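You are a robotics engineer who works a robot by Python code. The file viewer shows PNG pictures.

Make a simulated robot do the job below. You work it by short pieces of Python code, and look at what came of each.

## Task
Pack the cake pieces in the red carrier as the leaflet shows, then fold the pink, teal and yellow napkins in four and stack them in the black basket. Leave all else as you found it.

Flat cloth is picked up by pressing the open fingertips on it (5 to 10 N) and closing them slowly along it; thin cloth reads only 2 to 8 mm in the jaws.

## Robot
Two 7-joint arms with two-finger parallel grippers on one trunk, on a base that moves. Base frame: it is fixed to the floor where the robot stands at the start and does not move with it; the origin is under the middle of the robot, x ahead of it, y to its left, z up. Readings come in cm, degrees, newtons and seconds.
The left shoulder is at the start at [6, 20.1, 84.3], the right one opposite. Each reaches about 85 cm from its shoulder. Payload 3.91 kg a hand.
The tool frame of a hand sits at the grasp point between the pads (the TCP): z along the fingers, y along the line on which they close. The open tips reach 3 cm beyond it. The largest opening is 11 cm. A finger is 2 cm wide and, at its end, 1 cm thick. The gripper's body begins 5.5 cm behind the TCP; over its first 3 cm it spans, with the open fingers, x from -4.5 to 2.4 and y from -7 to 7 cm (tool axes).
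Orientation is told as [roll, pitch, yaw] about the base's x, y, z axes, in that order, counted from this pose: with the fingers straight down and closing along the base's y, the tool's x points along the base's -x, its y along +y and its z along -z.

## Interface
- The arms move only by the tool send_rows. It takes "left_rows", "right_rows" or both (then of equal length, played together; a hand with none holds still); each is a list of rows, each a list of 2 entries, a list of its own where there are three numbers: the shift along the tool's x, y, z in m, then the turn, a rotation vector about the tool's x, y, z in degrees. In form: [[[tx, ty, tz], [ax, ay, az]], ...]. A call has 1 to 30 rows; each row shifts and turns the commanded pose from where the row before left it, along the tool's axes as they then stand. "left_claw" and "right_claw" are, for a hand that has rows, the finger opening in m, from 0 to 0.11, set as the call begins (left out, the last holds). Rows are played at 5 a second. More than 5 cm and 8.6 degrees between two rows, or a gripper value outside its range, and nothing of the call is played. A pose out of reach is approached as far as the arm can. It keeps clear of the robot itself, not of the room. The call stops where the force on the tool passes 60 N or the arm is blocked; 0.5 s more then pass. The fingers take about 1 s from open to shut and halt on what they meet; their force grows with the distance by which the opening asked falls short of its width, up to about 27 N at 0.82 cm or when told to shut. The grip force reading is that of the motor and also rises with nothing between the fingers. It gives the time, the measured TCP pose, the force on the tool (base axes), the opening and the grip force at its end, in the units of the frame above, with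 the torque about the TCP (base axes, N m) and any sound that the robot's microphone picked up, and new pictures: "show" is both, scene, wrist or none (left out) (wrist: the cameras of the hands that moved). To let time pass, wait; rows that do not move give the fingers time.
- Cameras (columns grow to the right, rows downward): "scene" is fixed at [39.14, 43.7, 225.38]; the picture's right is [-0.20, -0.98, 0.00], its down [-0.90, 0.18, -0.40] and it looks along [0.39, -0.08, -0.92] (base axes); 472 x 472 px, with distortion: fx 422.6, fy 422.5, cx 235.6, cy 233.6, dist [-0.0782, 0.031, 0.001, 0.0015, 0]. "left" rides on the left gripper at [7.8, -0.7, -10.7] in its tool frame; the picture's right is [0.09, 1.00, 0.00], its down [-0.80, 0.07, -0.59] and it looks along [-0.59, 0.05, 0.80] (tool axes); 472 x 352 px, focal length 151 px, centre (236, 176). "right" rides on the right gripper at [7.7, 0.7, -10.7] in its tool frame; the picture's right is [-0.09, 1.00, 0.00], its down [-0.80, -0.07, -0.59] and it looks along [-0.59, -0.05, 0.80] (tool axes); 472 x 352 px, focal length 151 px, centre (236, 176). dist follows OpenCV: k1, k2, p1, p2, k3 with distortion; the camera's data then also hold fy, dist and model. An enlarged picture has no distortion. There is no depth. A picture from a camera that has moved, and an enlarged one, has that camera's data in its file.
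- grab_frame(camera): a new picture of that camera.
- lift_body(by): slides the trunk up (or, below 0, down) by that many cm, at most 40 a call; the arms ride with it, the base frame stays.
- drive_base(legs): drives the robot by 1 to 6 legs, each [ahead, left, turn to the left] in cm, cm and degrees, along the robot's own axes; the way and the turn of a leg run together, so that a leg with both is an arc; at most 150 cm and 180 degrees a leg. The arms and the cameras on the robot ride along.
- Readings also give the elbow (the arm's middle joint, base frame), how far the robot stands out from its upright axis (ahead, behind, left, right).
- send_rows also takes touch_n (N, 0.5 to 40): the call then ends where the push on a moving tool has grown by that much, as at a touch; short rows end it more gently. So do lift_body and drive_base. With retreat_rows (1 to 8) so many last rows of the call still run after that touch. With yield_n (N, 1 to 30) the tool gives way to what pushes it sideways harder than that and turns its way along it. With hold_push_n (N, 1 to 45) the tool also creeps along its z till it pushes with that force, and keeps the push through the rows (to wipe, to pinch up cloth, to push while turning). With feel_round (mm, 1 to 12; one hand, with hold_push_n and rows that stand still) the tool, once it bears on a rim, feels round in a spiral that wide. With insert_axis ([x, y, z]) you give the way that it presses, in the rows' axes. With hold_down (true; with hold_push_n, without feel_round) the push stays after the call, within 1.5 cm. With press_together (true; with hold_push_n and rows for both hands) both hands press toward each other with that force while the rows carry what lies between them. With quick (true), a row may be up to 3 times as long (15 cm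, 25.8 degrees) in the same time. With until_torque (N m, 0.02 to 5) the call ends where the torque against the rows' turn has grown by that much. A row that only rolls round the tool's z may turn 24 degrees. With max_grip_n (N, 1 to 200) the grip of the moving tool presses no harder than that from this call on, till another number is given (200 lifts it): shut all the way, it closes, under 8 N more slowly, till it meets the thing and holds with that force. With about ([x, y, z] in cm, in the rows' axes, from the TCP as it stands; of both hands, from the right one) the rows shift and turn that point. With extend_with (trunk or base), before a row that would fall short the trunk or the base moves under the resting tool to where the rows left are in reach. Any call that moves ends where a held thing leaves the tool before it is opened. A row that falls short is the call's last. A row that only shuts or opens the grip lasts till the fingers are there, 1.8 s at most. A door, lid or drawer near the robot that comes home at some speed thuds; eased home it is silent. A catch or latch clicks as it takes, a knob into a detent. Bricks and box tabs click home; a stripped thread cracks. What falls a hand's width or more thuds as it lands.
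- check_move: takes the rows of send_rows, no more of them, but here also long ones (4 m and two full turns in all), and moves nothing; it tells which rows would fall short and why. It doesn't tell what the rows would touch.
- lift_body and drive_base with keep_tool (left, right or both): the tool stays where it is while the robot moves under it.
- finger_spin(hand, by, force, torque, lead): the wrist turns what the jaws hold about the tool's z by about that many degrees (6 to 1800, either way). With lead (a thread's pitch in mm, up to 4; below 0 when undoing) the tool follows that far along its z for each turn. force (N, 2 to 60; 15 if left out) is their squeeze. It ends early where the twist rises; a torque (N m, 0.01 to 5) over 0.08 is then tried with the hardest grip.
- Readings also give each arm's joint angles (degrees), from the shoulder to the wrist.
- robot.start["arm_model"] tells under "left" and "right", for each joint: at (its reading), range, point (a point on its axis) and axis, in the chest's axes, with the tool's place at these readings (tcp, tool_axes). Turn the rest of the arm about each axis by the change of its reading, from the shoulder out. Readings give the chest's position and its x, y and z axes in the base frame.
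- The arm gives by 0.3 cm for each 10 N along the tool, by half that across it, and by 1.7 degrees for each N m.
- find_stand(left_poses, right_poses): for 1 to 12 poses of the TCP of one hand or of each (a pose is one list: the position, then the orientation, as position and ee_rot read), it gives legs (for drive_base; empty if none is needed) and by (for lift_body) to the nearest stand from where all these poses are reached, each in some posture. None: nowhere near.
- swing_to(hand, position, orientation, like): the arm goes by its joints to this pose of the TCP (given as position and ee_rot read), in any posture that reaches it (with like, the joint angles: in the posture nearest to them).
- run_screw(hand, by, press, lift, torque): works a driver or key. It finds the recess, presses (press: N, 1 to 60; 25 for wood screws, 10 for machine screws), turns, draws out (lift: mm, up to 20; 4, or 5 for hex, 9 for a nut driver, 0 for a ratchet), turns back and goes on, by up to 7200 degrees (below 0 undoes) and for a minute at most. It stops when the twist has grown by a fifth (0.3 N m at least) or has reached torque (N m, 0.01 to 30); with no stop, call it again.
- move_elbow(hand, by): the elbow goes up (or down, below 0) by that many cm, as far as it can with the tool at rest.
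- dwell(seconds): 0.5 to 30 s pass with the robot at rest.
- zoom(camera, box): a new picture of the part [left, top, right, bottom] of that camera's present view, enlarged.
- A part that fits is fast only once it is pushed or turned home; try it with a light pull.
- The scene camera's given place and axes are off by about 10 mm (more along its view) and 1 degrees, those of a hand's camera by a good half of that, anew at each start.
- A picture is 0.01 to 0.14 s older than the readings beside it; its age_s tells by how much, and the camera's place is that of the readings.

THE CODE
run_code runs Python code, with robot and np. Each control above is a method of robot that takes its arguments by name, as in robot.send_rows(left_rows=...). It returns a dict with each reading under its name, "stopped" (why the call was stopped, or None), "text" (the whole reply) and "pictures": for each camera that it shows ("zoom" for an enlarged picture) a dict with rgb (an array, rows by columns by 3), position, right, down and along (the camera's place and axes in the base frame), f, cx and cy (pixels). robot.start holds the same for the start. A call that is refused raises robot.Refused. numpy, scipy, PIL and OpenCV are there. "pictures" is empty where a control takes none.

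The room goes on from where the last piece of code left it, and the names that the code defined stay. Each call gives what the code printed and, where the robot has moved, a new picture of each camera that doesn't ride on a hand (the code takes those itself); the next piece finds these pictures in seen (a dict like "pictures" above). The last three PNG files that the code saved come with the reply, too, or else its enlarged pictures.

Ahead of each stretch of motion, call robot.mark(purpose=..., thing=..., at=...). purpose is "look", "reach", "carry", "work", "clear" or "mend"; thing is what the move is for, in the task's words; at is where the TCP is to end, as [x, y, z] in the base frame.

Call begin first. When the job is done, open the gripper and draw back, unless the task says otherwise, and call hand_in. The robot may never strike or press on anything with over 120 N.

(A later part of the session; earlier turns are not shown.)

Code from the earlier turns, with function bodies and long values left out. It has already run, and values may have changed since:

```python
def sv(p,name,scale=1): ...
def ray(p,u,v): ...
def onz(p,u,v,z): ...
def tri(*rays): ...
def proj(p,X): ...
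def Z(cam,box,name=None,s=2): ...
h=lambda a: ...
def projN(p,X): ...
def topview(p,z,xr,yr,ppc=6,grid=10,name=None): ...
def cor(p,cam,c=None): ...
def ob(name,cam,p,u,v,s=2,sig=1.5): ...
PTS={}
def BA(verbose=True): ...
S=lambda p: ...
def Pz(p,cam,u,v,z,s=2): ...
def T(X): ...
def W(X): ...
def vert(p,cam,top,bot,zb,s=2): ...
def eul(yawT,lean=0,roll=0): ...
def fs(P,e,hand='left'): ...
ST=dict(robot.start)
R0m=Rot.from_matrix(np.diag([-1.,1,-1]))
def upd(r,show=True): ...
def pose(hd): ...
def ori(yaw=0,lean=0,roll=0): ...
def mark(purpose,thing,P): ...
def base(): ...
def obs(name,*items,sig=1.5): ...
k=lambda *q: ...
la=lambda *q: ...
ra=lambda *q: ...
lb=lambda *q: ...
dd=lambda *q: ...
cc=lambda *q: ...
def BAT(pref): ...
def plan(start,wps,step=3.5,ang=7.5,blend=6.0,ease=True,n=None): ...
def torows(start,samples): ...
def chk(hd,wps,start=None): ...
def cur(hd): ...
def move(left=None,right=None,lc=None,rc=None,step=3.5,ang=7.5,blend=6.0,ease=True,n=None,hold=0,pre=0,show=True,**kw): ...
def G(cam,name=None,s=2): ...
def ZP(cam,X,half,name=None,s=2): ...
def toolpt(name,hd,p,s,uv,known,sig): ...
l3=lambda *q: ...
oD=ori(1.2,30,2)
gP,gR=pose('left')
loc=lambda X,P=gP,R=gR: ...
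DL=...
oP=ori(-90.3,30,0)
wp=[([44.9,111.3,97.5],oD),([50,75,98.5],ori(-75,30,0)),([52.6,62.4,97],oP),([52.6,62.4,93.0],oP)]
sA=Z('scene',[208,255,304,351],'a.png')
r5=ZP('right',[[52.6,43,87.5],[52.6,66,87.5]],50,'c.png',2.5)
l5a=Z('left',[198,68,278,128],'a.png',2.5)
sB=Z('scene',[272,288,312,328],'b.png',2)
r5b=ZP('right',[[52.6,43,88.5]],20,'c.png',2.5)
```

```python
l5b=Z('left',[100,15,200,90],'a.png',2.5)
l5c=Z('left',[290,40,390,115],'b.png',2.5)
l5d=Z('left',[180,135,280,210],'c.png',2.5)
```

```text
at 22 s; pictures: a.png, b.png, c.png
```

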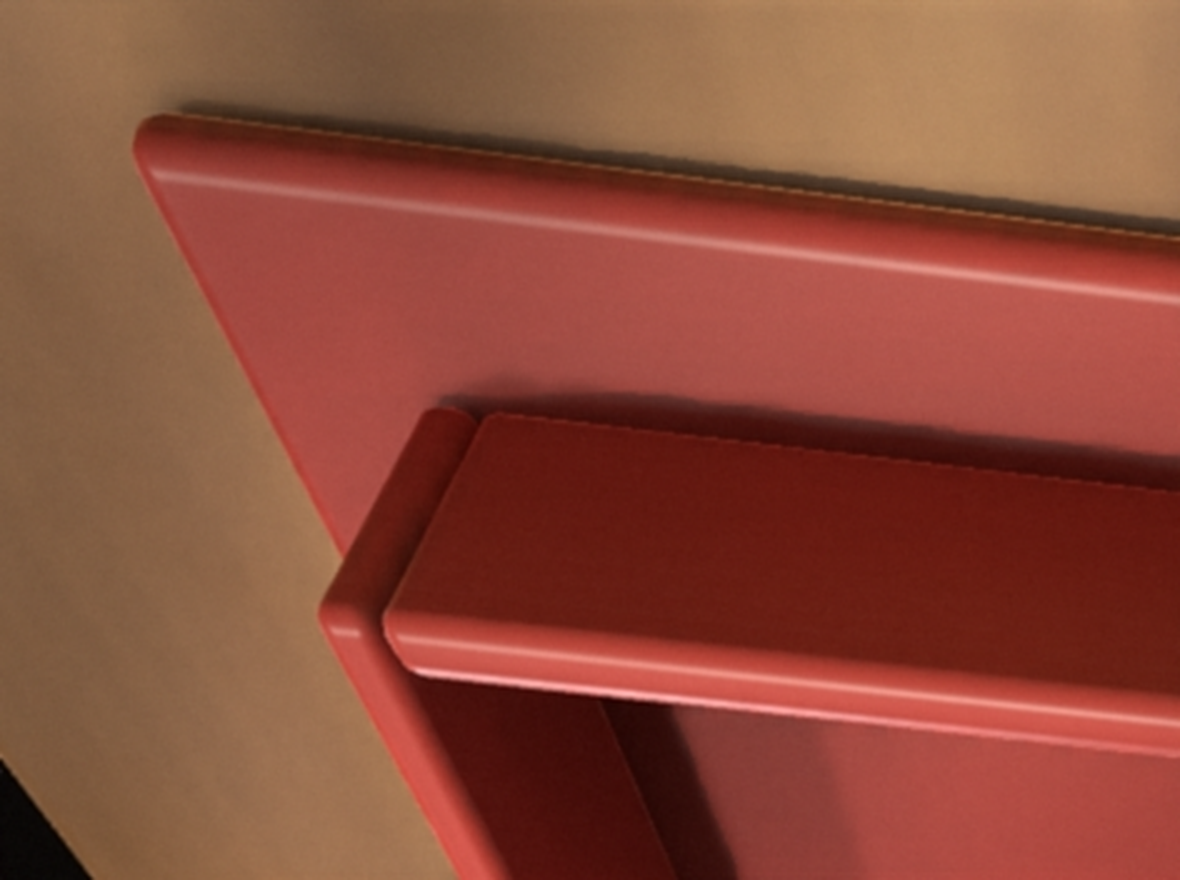

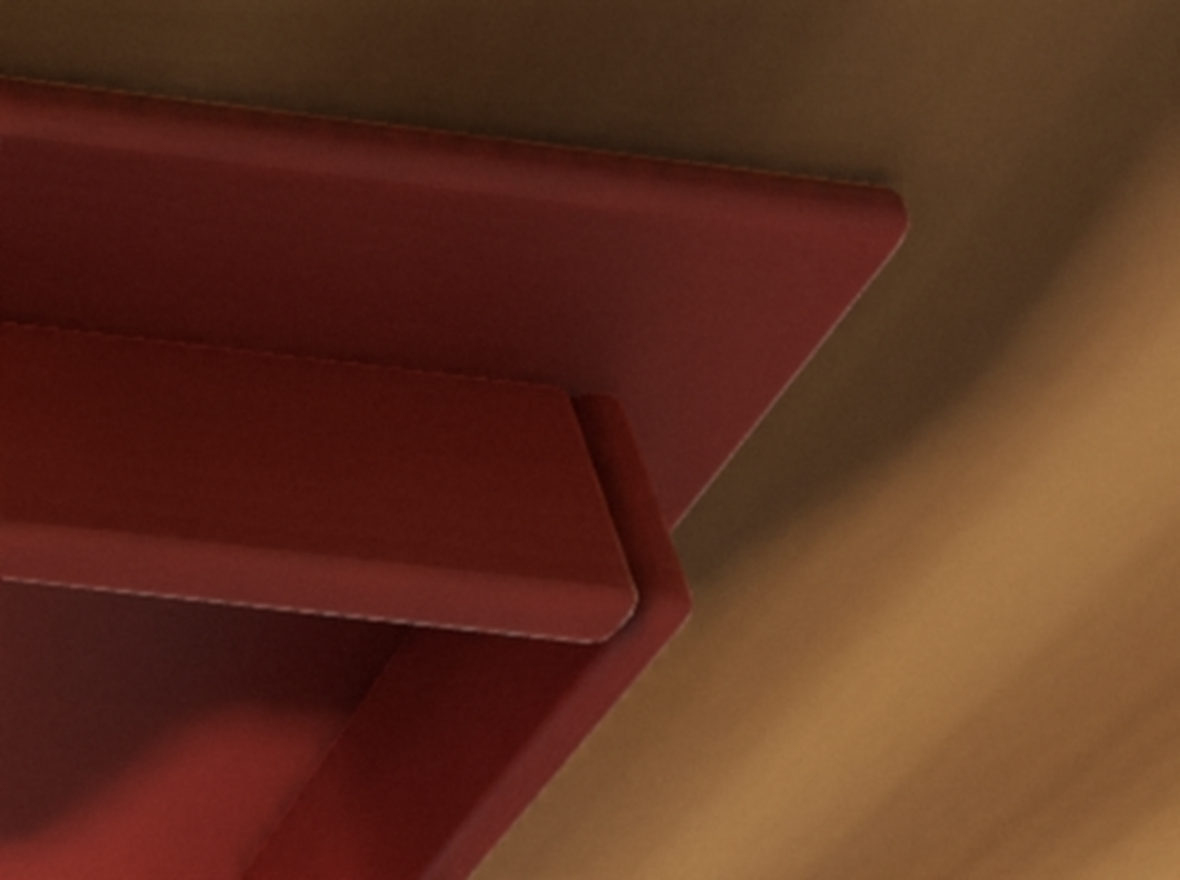

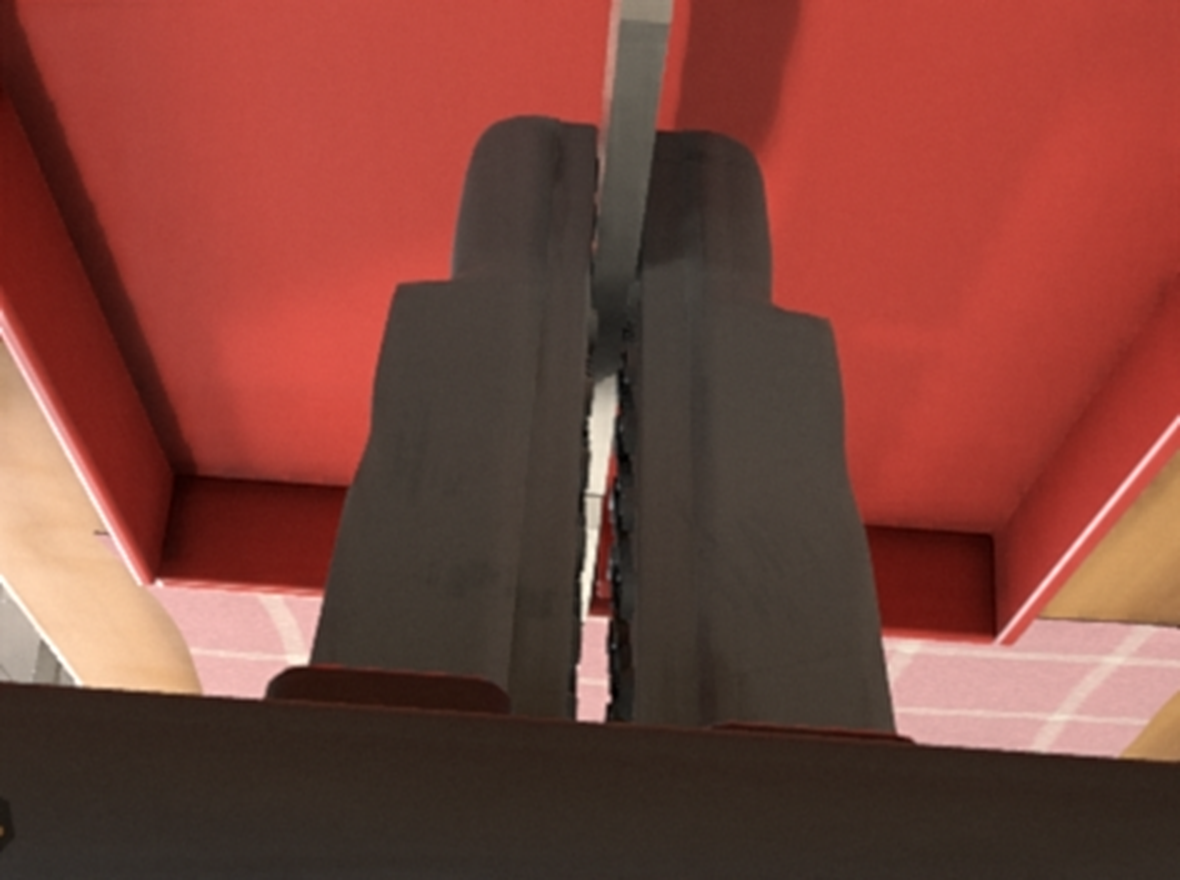

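```python
def O(p,cam,s): return lambda *q:(cam,p,s,q)
a5=O(l5a,'left',2.5);b5=O(l5b,'left',2.5);c5=O(l5c,'left',2.5);d5=O(l5d,'left',2.5);sb=O(sB,'scene',2);rb=O(r5b,'right',2.5);sa=O(sA,'scene',2);r5_=O(r5,'right',2.5)
obs('cNL',b5(135,148),sig=5);obs('cFL',c5(908,213),sig=5);obs('wNL',b5(320,612),sig=5);obs('wFL',c5(692,603),sig=5)
obs('wNR',d5(141,586),sig=2.5);obs('wFR',d5(1012,646),sig=2.5)
obs('rLn',a5(562,324),sig=3);obs('rLf',a5(708,340),sig=3)
obs('rRn',sb(459,539),rb(573,388),sig=2)
obs('wNR',r5_(113,65),sig=2);obs('wFL',r5_(972,757),sig=2)
obs('hbn',sb(526,535),rb(548,407),sig=2);obs('htn',sb(559,486),rb(667,476),sig=2);obs('htf',sb(562,465),rb(662,512),sig=2)
obs('hn1',sa(385,418),r5_(886,453));obs('hn2',sa(626,469),r5_(503,484))
BAT(['c','w','r','h'])
P,R=pose('left')
print({n:P+R.apply(v) for n,v in DL.items()})
for z in (88.7,88.9,89.1): print(T(Pz(l5a,'left',579,451,z,2.5)))
```

```text
scene [-1.05 -0.25 -0.76 -0.71  0.63  0.16] sd [0.44 0.34 0.17 0.13 0.18 0.1 ]
left [ 0.3   0.34 -0.11 -0.2   0.5  -0.1 ] sd [0.05 0.14 0.09 0.11 0.14 0.08]
right [ 0.15 -0.11  0.5   0.49  0.67  0.19] sd [0.14 0.16 0.18 0.1  0.19 0.1 ]
{'table': np.float64(84.99733341773116), 'flange': np.float64(85.18478036811109), 'wall': np.float64(87.64173095817401), 'dtop': np.float64(88.82655148056075), 'rib': np.float64(87.34853366513696)} [0.14 0.16 0.15 0.17 0.16]
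cFL [62.42 67.92 85.16] [0.2, 0.6, 2.3]
cFR [62.27 40.67 85.19] [0.3, 0.3]
cNL [43.13 68.01 85.22] [0.5, 0.1, 0.3, 0.6, 3.4]
cNR [43.04 40.72 85.16] [0.4, 0.5, 0.2]
hbn [52.04 42.22 88.93] [0.2, 0.1]
hn1 [52.45 58.18 92.05] [0.9, 0.7]
hn2 [52.34 50.06 92.02] [1.0, 0.7]
htf [52.35 42.2  92.05] [0.0, 0.0]
htn [52.06 42.2  92.04] [0.1, 0.1]
rLf [53.15 65.72 87.37] [0.9, 0.5, 0.1, 0.1]
rLn [52.32 65.72 87.36] [0.6, 0.6, 0.7, 0.2]
rRf [53.03 43.05 87.31] [1.5, 1.2, 1.4]
rRn [52.2  43.   87.35] [1.2, 0.3, 0.9, 1.0, 1.0]
rackF [ 58.31 103.42  85.43] [0.6, 1.0]
rackN [ 48.46 103.27  85.31] [1.0, 1.0, 2.5]
wFL [61.16 66.79 87.64] [1.6, 0.8, 1.1, 0.7, 1.3]
wFR [61.09 41.83 87.65] [3.0, 1.0, 1.4, 0.9]
wNL [44.36 66.84 87.62] [1.8, 1.5, 0.9, 0.1, 3.6]
wNR [44.25 41.96 87.65] [1.3, 0.8, 1.1, 0.7, 2.8]
{'tn': array([52.55, 66.07, 92.08]), 'tf': array([52.08, 42.3 , 92.08]), 'bn': array([52.51, 66.07, 88.88]), 'bf': array([52.06, 42.3 , 88.88])}
[52.44 66.   88.7 ]
[52.44 66.17 88.9 ]
[52.43 66.33 89.1 ]
at 22 s; pictures: none, as the robot has not moved
```

```python
def E(hd):
    P,R=pose(hd);return np.round(P,2),np.round((R*R0m.inv()).as_euler('xyz',degrees=True),2)
print(ST['left_ee_rot'])
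oP=ori(-90.0,30,0)
r=move(left=[([52.88,62.57,91.85],oP)],n=2,hold=1)
P,R=pose('left');print({n:P+R.apply(v) for n,v in DL.items()})
l6=Z('left',[198,68,278,128],'a.png',2)
s6=Z('scene',[272,288,312,328],'b.png',2)
r6=ZP('right',[[52.6,43,88.5]],20,'c.png',2)
```

```text
[0.0, -29.8, -113.3]
t=22.6 stopped=None
 left T[52.82 62.54 91.94] e[  0.  -29.7 -90.3] F[0.1 0.  0. ] open 0.22 grip 26.7
 right T[ 50.21  24.65 123.95] e[-0.1  0.1 -0.3] F[-0.1 -0.4  0. ] open 11.00 grip 0.0
 left joints allow a turn about the tool's z of: [100.0, -340.0]
 stops so far: 2
  rows 3 {'left': ([37.8, 28.9, 6.6, 101.0, 6.1, 55.5, -125.6], [np.float64(32.0), np.float64(68.0), np.float64(133.0)])}
{'tn': array([52.94, 66.32, 90.9 ]), 'tf': array([52.48, 42.55, 90.87]), 'bn': array([52.9 , 66.33, 87.7 ]), 'bf': array([52.45, 42.56, 87.67])}
at 23 s; pictures: scene, a.png, b.png, c.png
```

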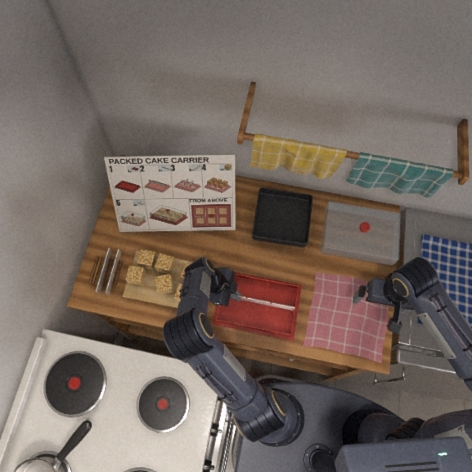

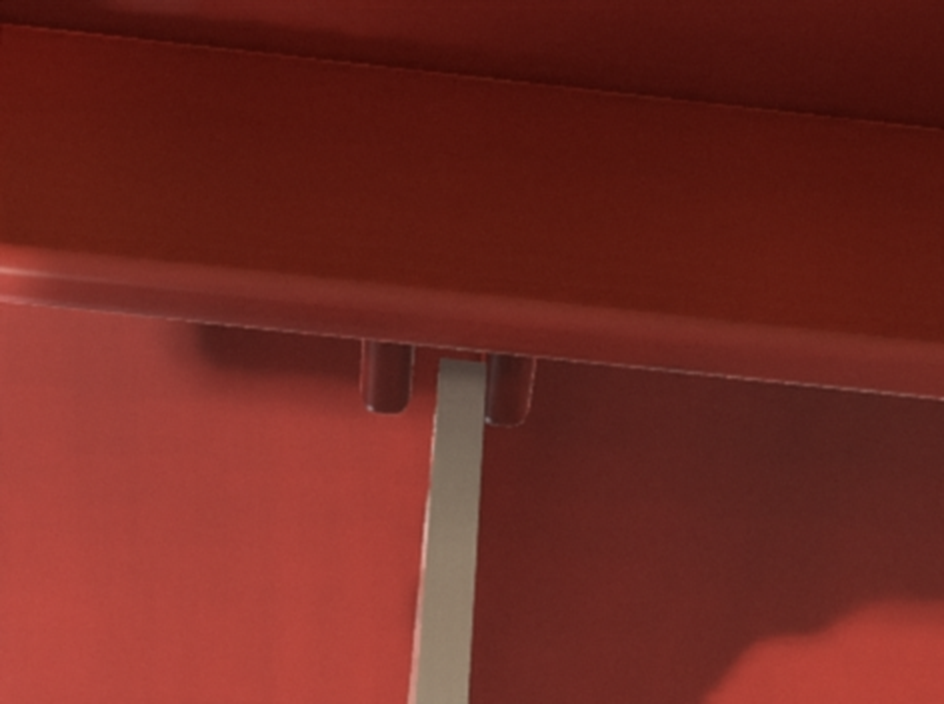

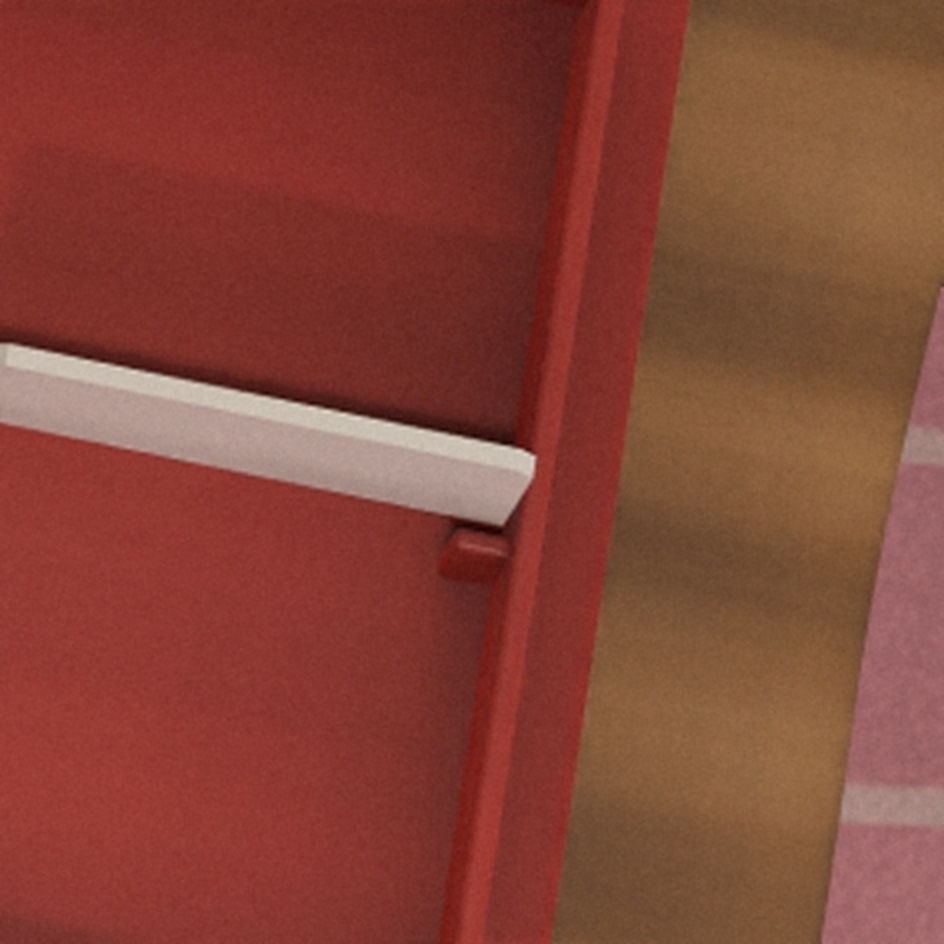

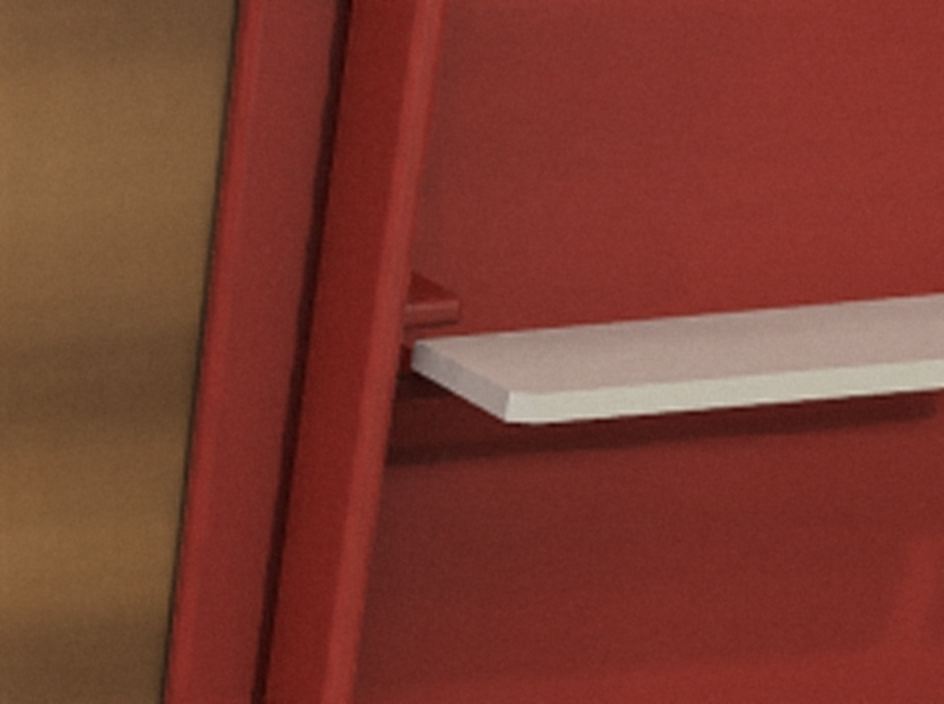

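```python
mark('work','long divider',[52.75,62.5,89.5])
r=move(left=[([52.80,62.54,91.3],oP),([52.80,62.54,89.2],oP)],n=7,ease=False,blend=0.1,touch_n=4)
P,R=pose('left');print({n:P+R.apply(v) for n,v in DL.items()},r['left_wrist_torque'])
l6=Z('left',[198,68,278,128],'a.png',2)
s6=Z('scene',[208,255,304,351],'b.png',2)
r6=ZP('right',[[52.6,43,87.5],[52.6,66,87.5]],50,'c.png',2)
```

```text
t=24.6 stopped=stopped in row 7 (left hand): the force on the tool changed by as much as was asked; the commanded pose now lies on the row's line, as far along as the tool got
 left T[52.74 62.52 89.79] e[  0.  -29.7 -90.3] F[0.3 0.  0. ] open 0.22 grip 27.3
 right T[ 50.21  24.64 123.94] e[-0.1  0.1 -0.3] F[-0.2 -0.2 -0.1] open 11.00 grip 0.1
 left joints allow a turn about the tool's z of: [100.0, -340.0]
 stops so far: 2
 stopped in row 7 (left hand): the force on the tool changed by as much as was asked; the commanded pose now lies on the row's line, as far along as the tool got
  rows 7 {'left': ([38.6, 31.6, 6.5, 101.2, 5.9, 52.7, -126.8], [np.float64(33.0), np.float64(69.0), np.float64(132.0)])}
{'tn': array([52.85, 66.3 , 88.75]), 'tf': array([52.39, 42.53, 88.72]), 'bn': array([52.81, 66.3 , 85.55]), 'bf': array([52.36, 42.53, 85.52])} [0.06, 0.0, 0.01]
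at 25 s; pictures: scene, a.png, b.png, c.png
```

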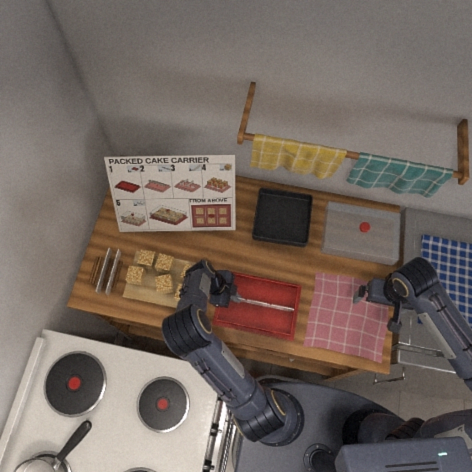

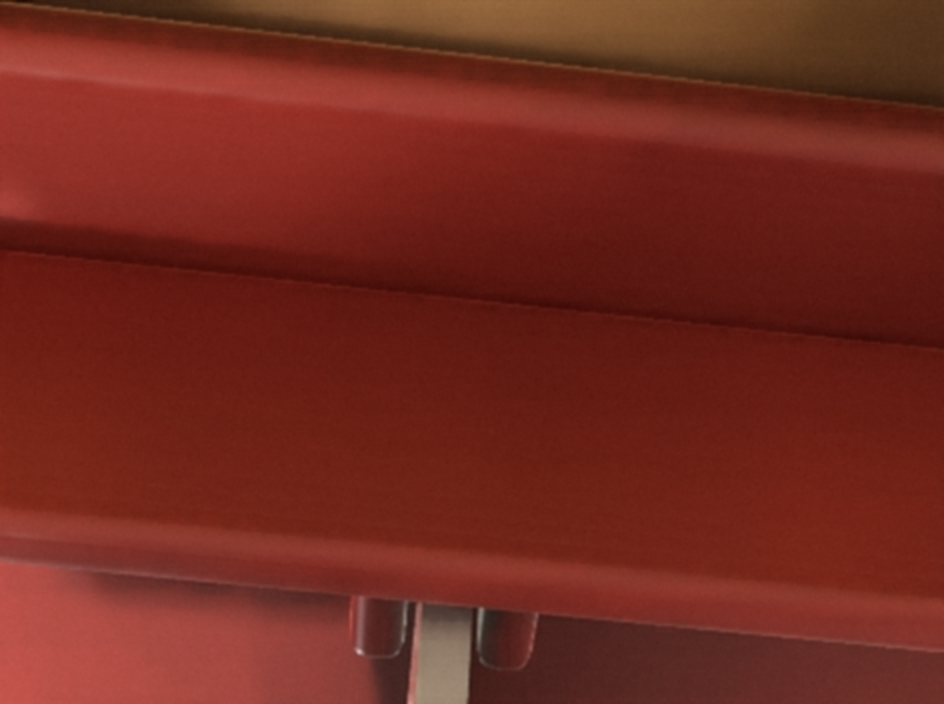

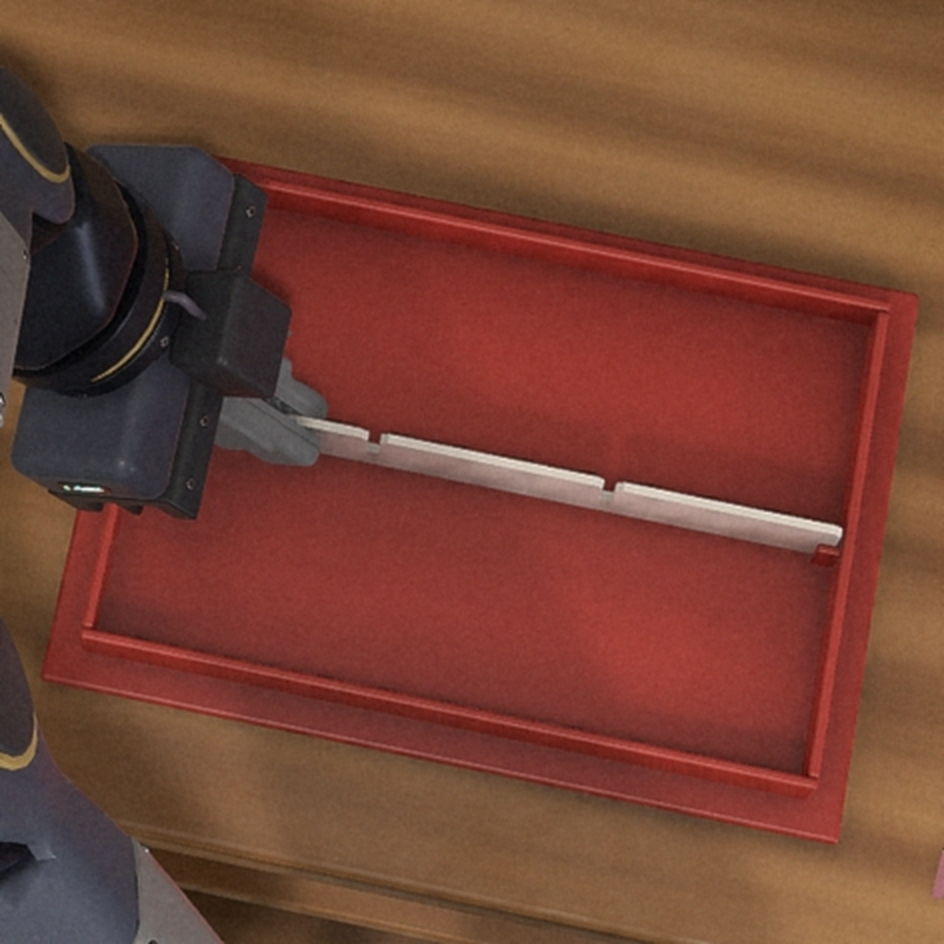

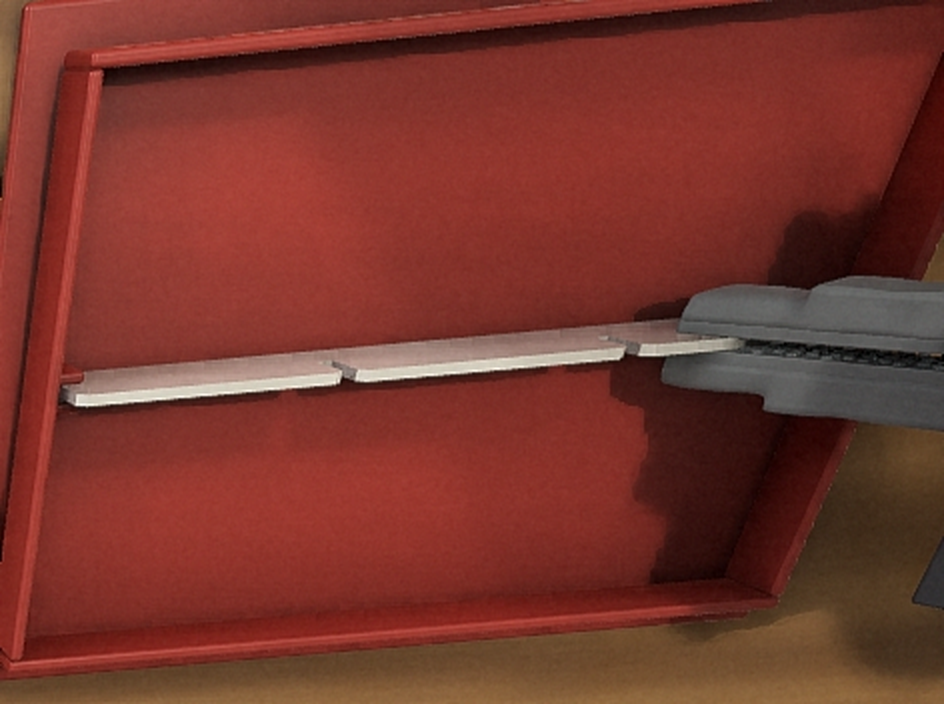

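```python
mark('clear','long divider',[52.7,64,96])
r=move(left=[],n=2,lc=2.0,show=False)
oR=ori(1.4,15,0)
mark('reach','first cross divider',[49,104.85,90.2])
r=move(left=[([52.7,64.5,98],oP),([49,98,99],oR),([48.3,104.85,97],oR),([48.6,104.85,93.8],oR)],blend=4,step=3.8)
l7=ZP('left',[[45.3,104.8,88.9],[60,105,88.9],[45.3,108,86]],45,'a.png',2.5)
s7=Z('scene',[208,255,304,351],'b.png',2)
r7=ZP('right',[[52.6,43,87.5],[52.6,66,87.5]],50,'c.png',2.5)
```

```text
t=30.1 stopped=None
 left T[ 48.34 104.82  93.59] e[ -0.3 -15.1   1.8] F[ 0.2  0.1 -0.1] open 2.02 grip 0.1
 right T[ 50.2   24.64 123.95] e[-0.1  0.1 -0.3] F[-0.2 -0.3 -0.1] open 11.00 grip 0.0
 left joints allow a turn about the tool's z of: [110.0, -250.0]
 stops so far: 2
  rows 20 {'left': ([59.6, 47.4, -14.2, 41.2, 18.0, 68.2, -70.9], [np.float64(31.0), np.float64(77.0), np.float64(122.0)])}
at 30 s; pictures: scene, a.png, b.png, c.png
```

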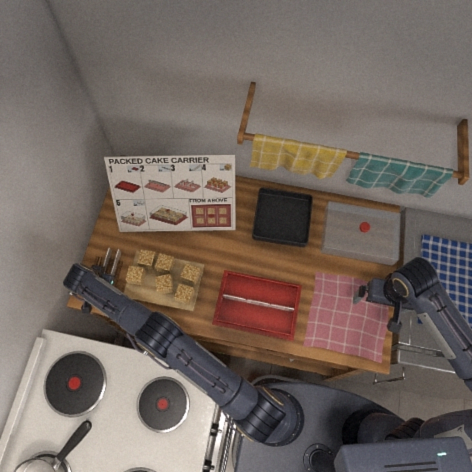

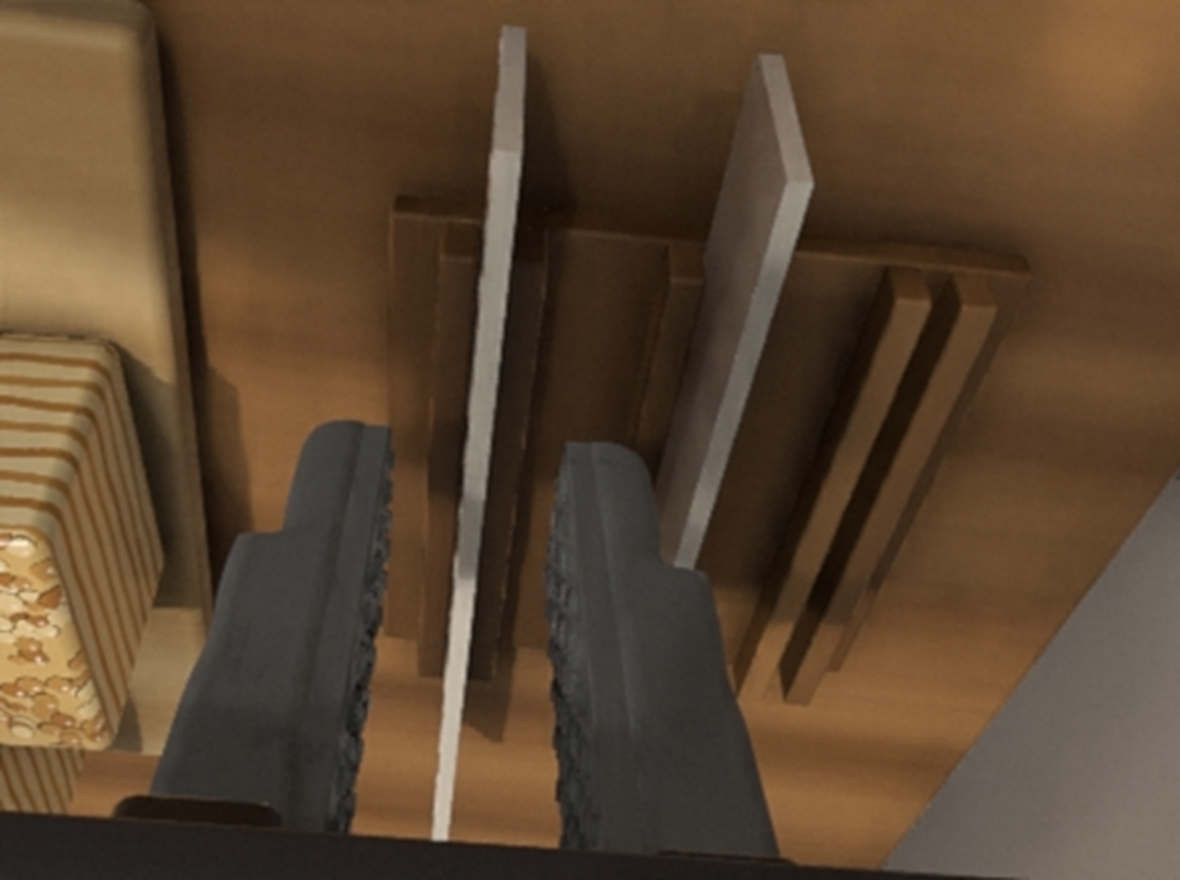

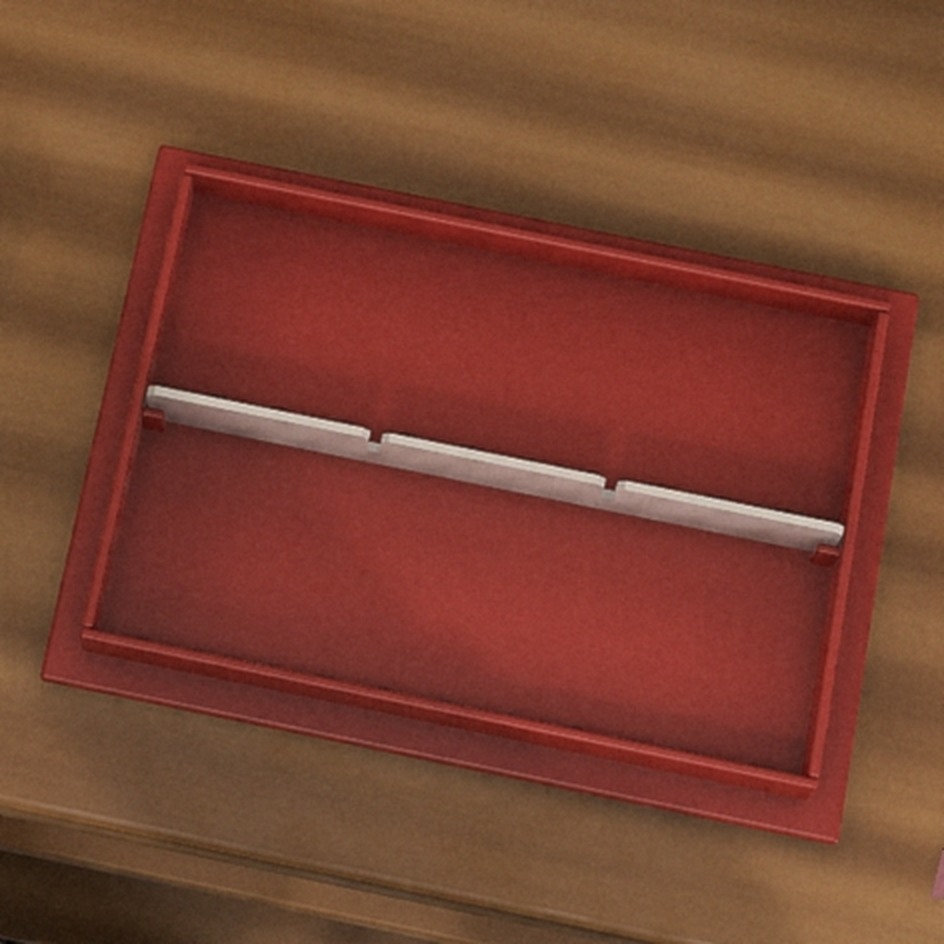

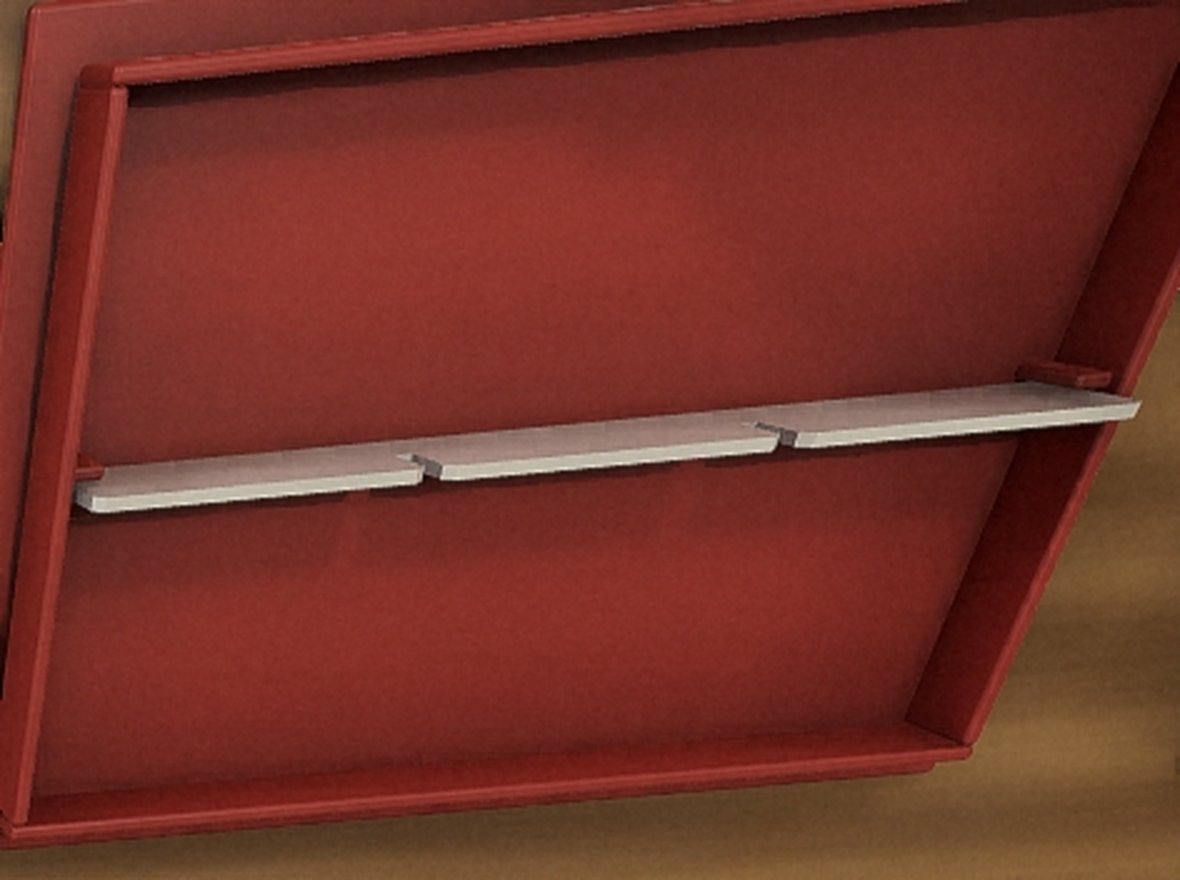

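```python
a7=O(l7,'left',2.5);s7_=O(s7,'scene',2);r7_=O(r7,'right',2.5)
obs('dRn',a7(506,152),sig=2);obs('dMn',a7(799,182),sig=2);obs('rackN',a7(393,210),sig=3)
obs('dRb',a7(514,28),l3(323,158),sig=2);obs('dMb',a7(771,56),l3(621,184),sig=2)
obs('n1',s7_(376,434),r7_(787,438));obs('n2',s7_(611,483),r7_(433,473))
BAT(['dR','dM','n1','n2','rL','rR'])
P,R=pose('left');c=cur('left')[0]
u=49.0;v=np.interp(50,[T(PTS['dRn'])[0],T(PTS['dRf'])[0]],[T(PTS['dRn'])[1],T(PTS['dRf'])[1]])
print(v)
r=move(left=[(np.array([u,v-0.04,90.2])+(c-P),ori(1.2,15,0.3))],step=2)
r=move(left=[],n=3,lc=0)
l8=ZP('left',[[45.3,104.8,88.9],[60,105,88.9],[45.3,108,86]],45,'a.png',2)
```

```text
scene [-1.01 -0.35 -0.84 -0.74  0.61  0.13] sd [0.42 0.34 0.17 0.13 0.17 0.08]
left [ 0.29  0.48 -0.17 -0.11  0.54 -0.12] sd [0.04 0.12 0.07 0.1  0.09 0.07]
right [ 0.14 -0.02  0.43  0.51  0.7   0.18] sd [0.14 0.15 0.17 0.1  0.18 0.1 ]
{'table': np.float64(85.0924687723046), 'flange': np.float64(85.31301339675093), 'wall': np.float64(87.76292733144305), 'dtop': np.float64(88.96751067663335), 'rib': np.float64(87.47288301716151)} [0.13 0.15 0.13 0.13 0.14]
dMb [ 45.22 108.2   85.91] [0.7, 0.6]
dMf [ 61.19 108.58  88.96] [0.2, 0.4]
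dMn [ 45.29 108.2   88.98] [0.6, 0.8, 0.7, 1.5]
dRb [ 45.34 104.79  85.87] [0.4, 0.3]
dRbf [ 61.24 104.98  85.75] [0.5, 0.9]
dRbn [ 45.53 104.84  85.55] [1.6, 1.1, 3.1]
dRf [ 61.28 105.2   88.98] [0.4, 0.7]
dRn [ 45.37 104.79  89.  ] [0.9, 0.8, 0.5, 1.7]
n1 [52.71 58.43 88.7 ] [1.0, 0.8]
n2 [52.68 50.33 88.72] [0.1, 0.1]
rLf [53.15 65.74 87.5 ] [0.9, 0.5, 0.1, 0.1]
rLn [52.32 65.74 87.49] [0.7, 0.6, 0.6, 0.2]
rRf [53.04 43.07 87.43] [1.4, 1.2, 1.4]
rRn [52.21 43.02 87.47] [1.1, 0.3, 0.9, 0.9, 1.0]
104.91322302498116
t=31.2 stopped=None
 left T[ 49.02 104.85  90.21] e[ -0.3 -15.1   1.8] F[-0.   0.1  0. ] open 2.02 grip 0.1
 right T[ 50.21  24.65 123.95] e[-0.1  0.1 -0.3] F[-0.1 -0.3  0. ] open 11.00 grip 0.1
 left joints allow a turn about the tool's z of: [110.0, -250.0]
 stops so far: 2
  rows 4 {'left': ([59.8, 50.8, -13.7, 40.7, 18.3, 65.2, -71.2], [np.float64(32.0), np.float64(77.0), np.float64(120.0)])}
t=32.4 stopped=None
 left T[ 49.05 104.86  90.24] e[  0.2 -14.9   1.6] F[0.4 0.1 0.1] open 0.22 grip 27.1
 right T[ 50.21  24.66 123.95] e[-0.1  0.1 -0.3] F[-0.1 -0.3  0. ] open 11.00 grip 0.0
 left_mean force: [0.24, -0.03, 0.02]
 right_mean force: [-0.21, -0.19, -0.02]
 left joints allow a turn about the tool's z of: [110.0, -250.0]
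 stops so far: 2
  rows 3 {'left': ([59.6, 50.6, -13.9, 41.1, 18.0, 64.7, -71.1], [np.float64(32.0), np.float64(77.0), np.float64(121.0)])}
at 32 s; pictures: scene, a.png
```

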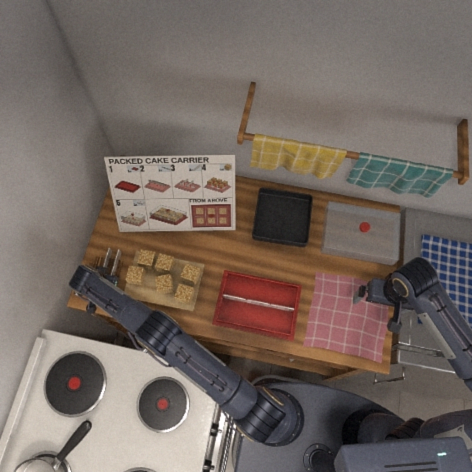

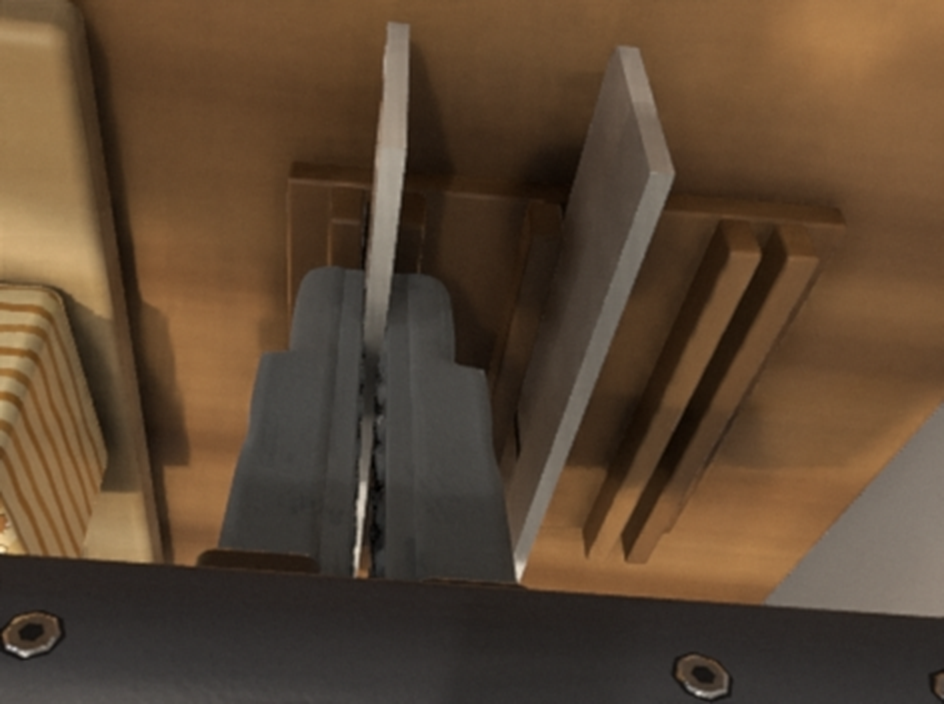

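```python
gP,gR=pose('left')
loc=lambda X,P=gP,R=gR:R.inv().apply(np.array(X)-P)
DL={n:loc(X) for n,X in dict(tn=[45.37,104.79,88.98],tf=[61.28,105.2,88.98],bn=[45.36,104.79,85.83],bf=[61.28,105.2,85.83],c=[53.32,105.0,85.83]).items()}
print(DL)
off=cur('left')[0]-gP;print(off)
oP=ori(-0.5,15,0.2)
wp=[([49,104.8,98],ori(1.2,15,.3)),(np.array([48.4,50.36,98])+off,oP),(np.array([48.41,50.36,93.8])+off,oP)]
chk('left',wp)
mark('carry','first cross divider',[48.4,50.4,89.8])
r=move(left=wp,step=3.8,blend=4)
P,R=pose('left');print({n:P+R.apply(v) for n,v in DL.items()})
l9=ZP('left',[[44.5,50.3,88],[56,50.3,88],[52.7,58.4,88.7],[52.7,43,88]],45,'a.png',2.5)
s9=Z('scene',[208,255,304,351],'b.png',2)
r9=ZP('right',[[44,50,89],[61,50,92]],30,'c.png',2.5)
```

```text
{'tn': array([3.88, 0.03, 0.27]), 'tf': array([-11.5 ,  -0.02,   4.36]), 'bn': array([4.7 , 0.02, 3.31]), 'bf': array([-10.69,  -0.03,   7.41]), 'c': array([-3.  ,  0.  ,  5.36])}
[0.22 0.04 0.17]
every row is in reach
t=37.5 stopped=None
 left T[48.69 50.31 94.  ] e[ -0.3 -15.1  -0.2] F[ 0.2 -0.   0. ] open 0.22 grip 27.1
 right T[ 50.21  24.57 123.95] e[-0.1  0.1 -0.3] F[-0.1 -0.2  0. ] open 11.00 grip 0.0
 left joints allow a turn about the tool's z of: [230.0, -240.0]
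 stops so far: 2
  rows 20 {'left': ([-10.1, 14.9, -9.9, 134.8, -49.7, 22.3, 43.3], [np.float64(27.0), np.float64(59.0), np.float64(140.0)])}
{'tn': array([45.02, 50.36, 92.73]), 'tf': array([60.93, 50.23, 92.78]), 'bn': array([45.02, 50.33, 89.58]), 'bf': array([60.94, 50.21, 89.63]), 'c': array([52.98, 50.27, 89.6 ])}
at 38 s; pictures: scene, a.png, b.png, c.png
```

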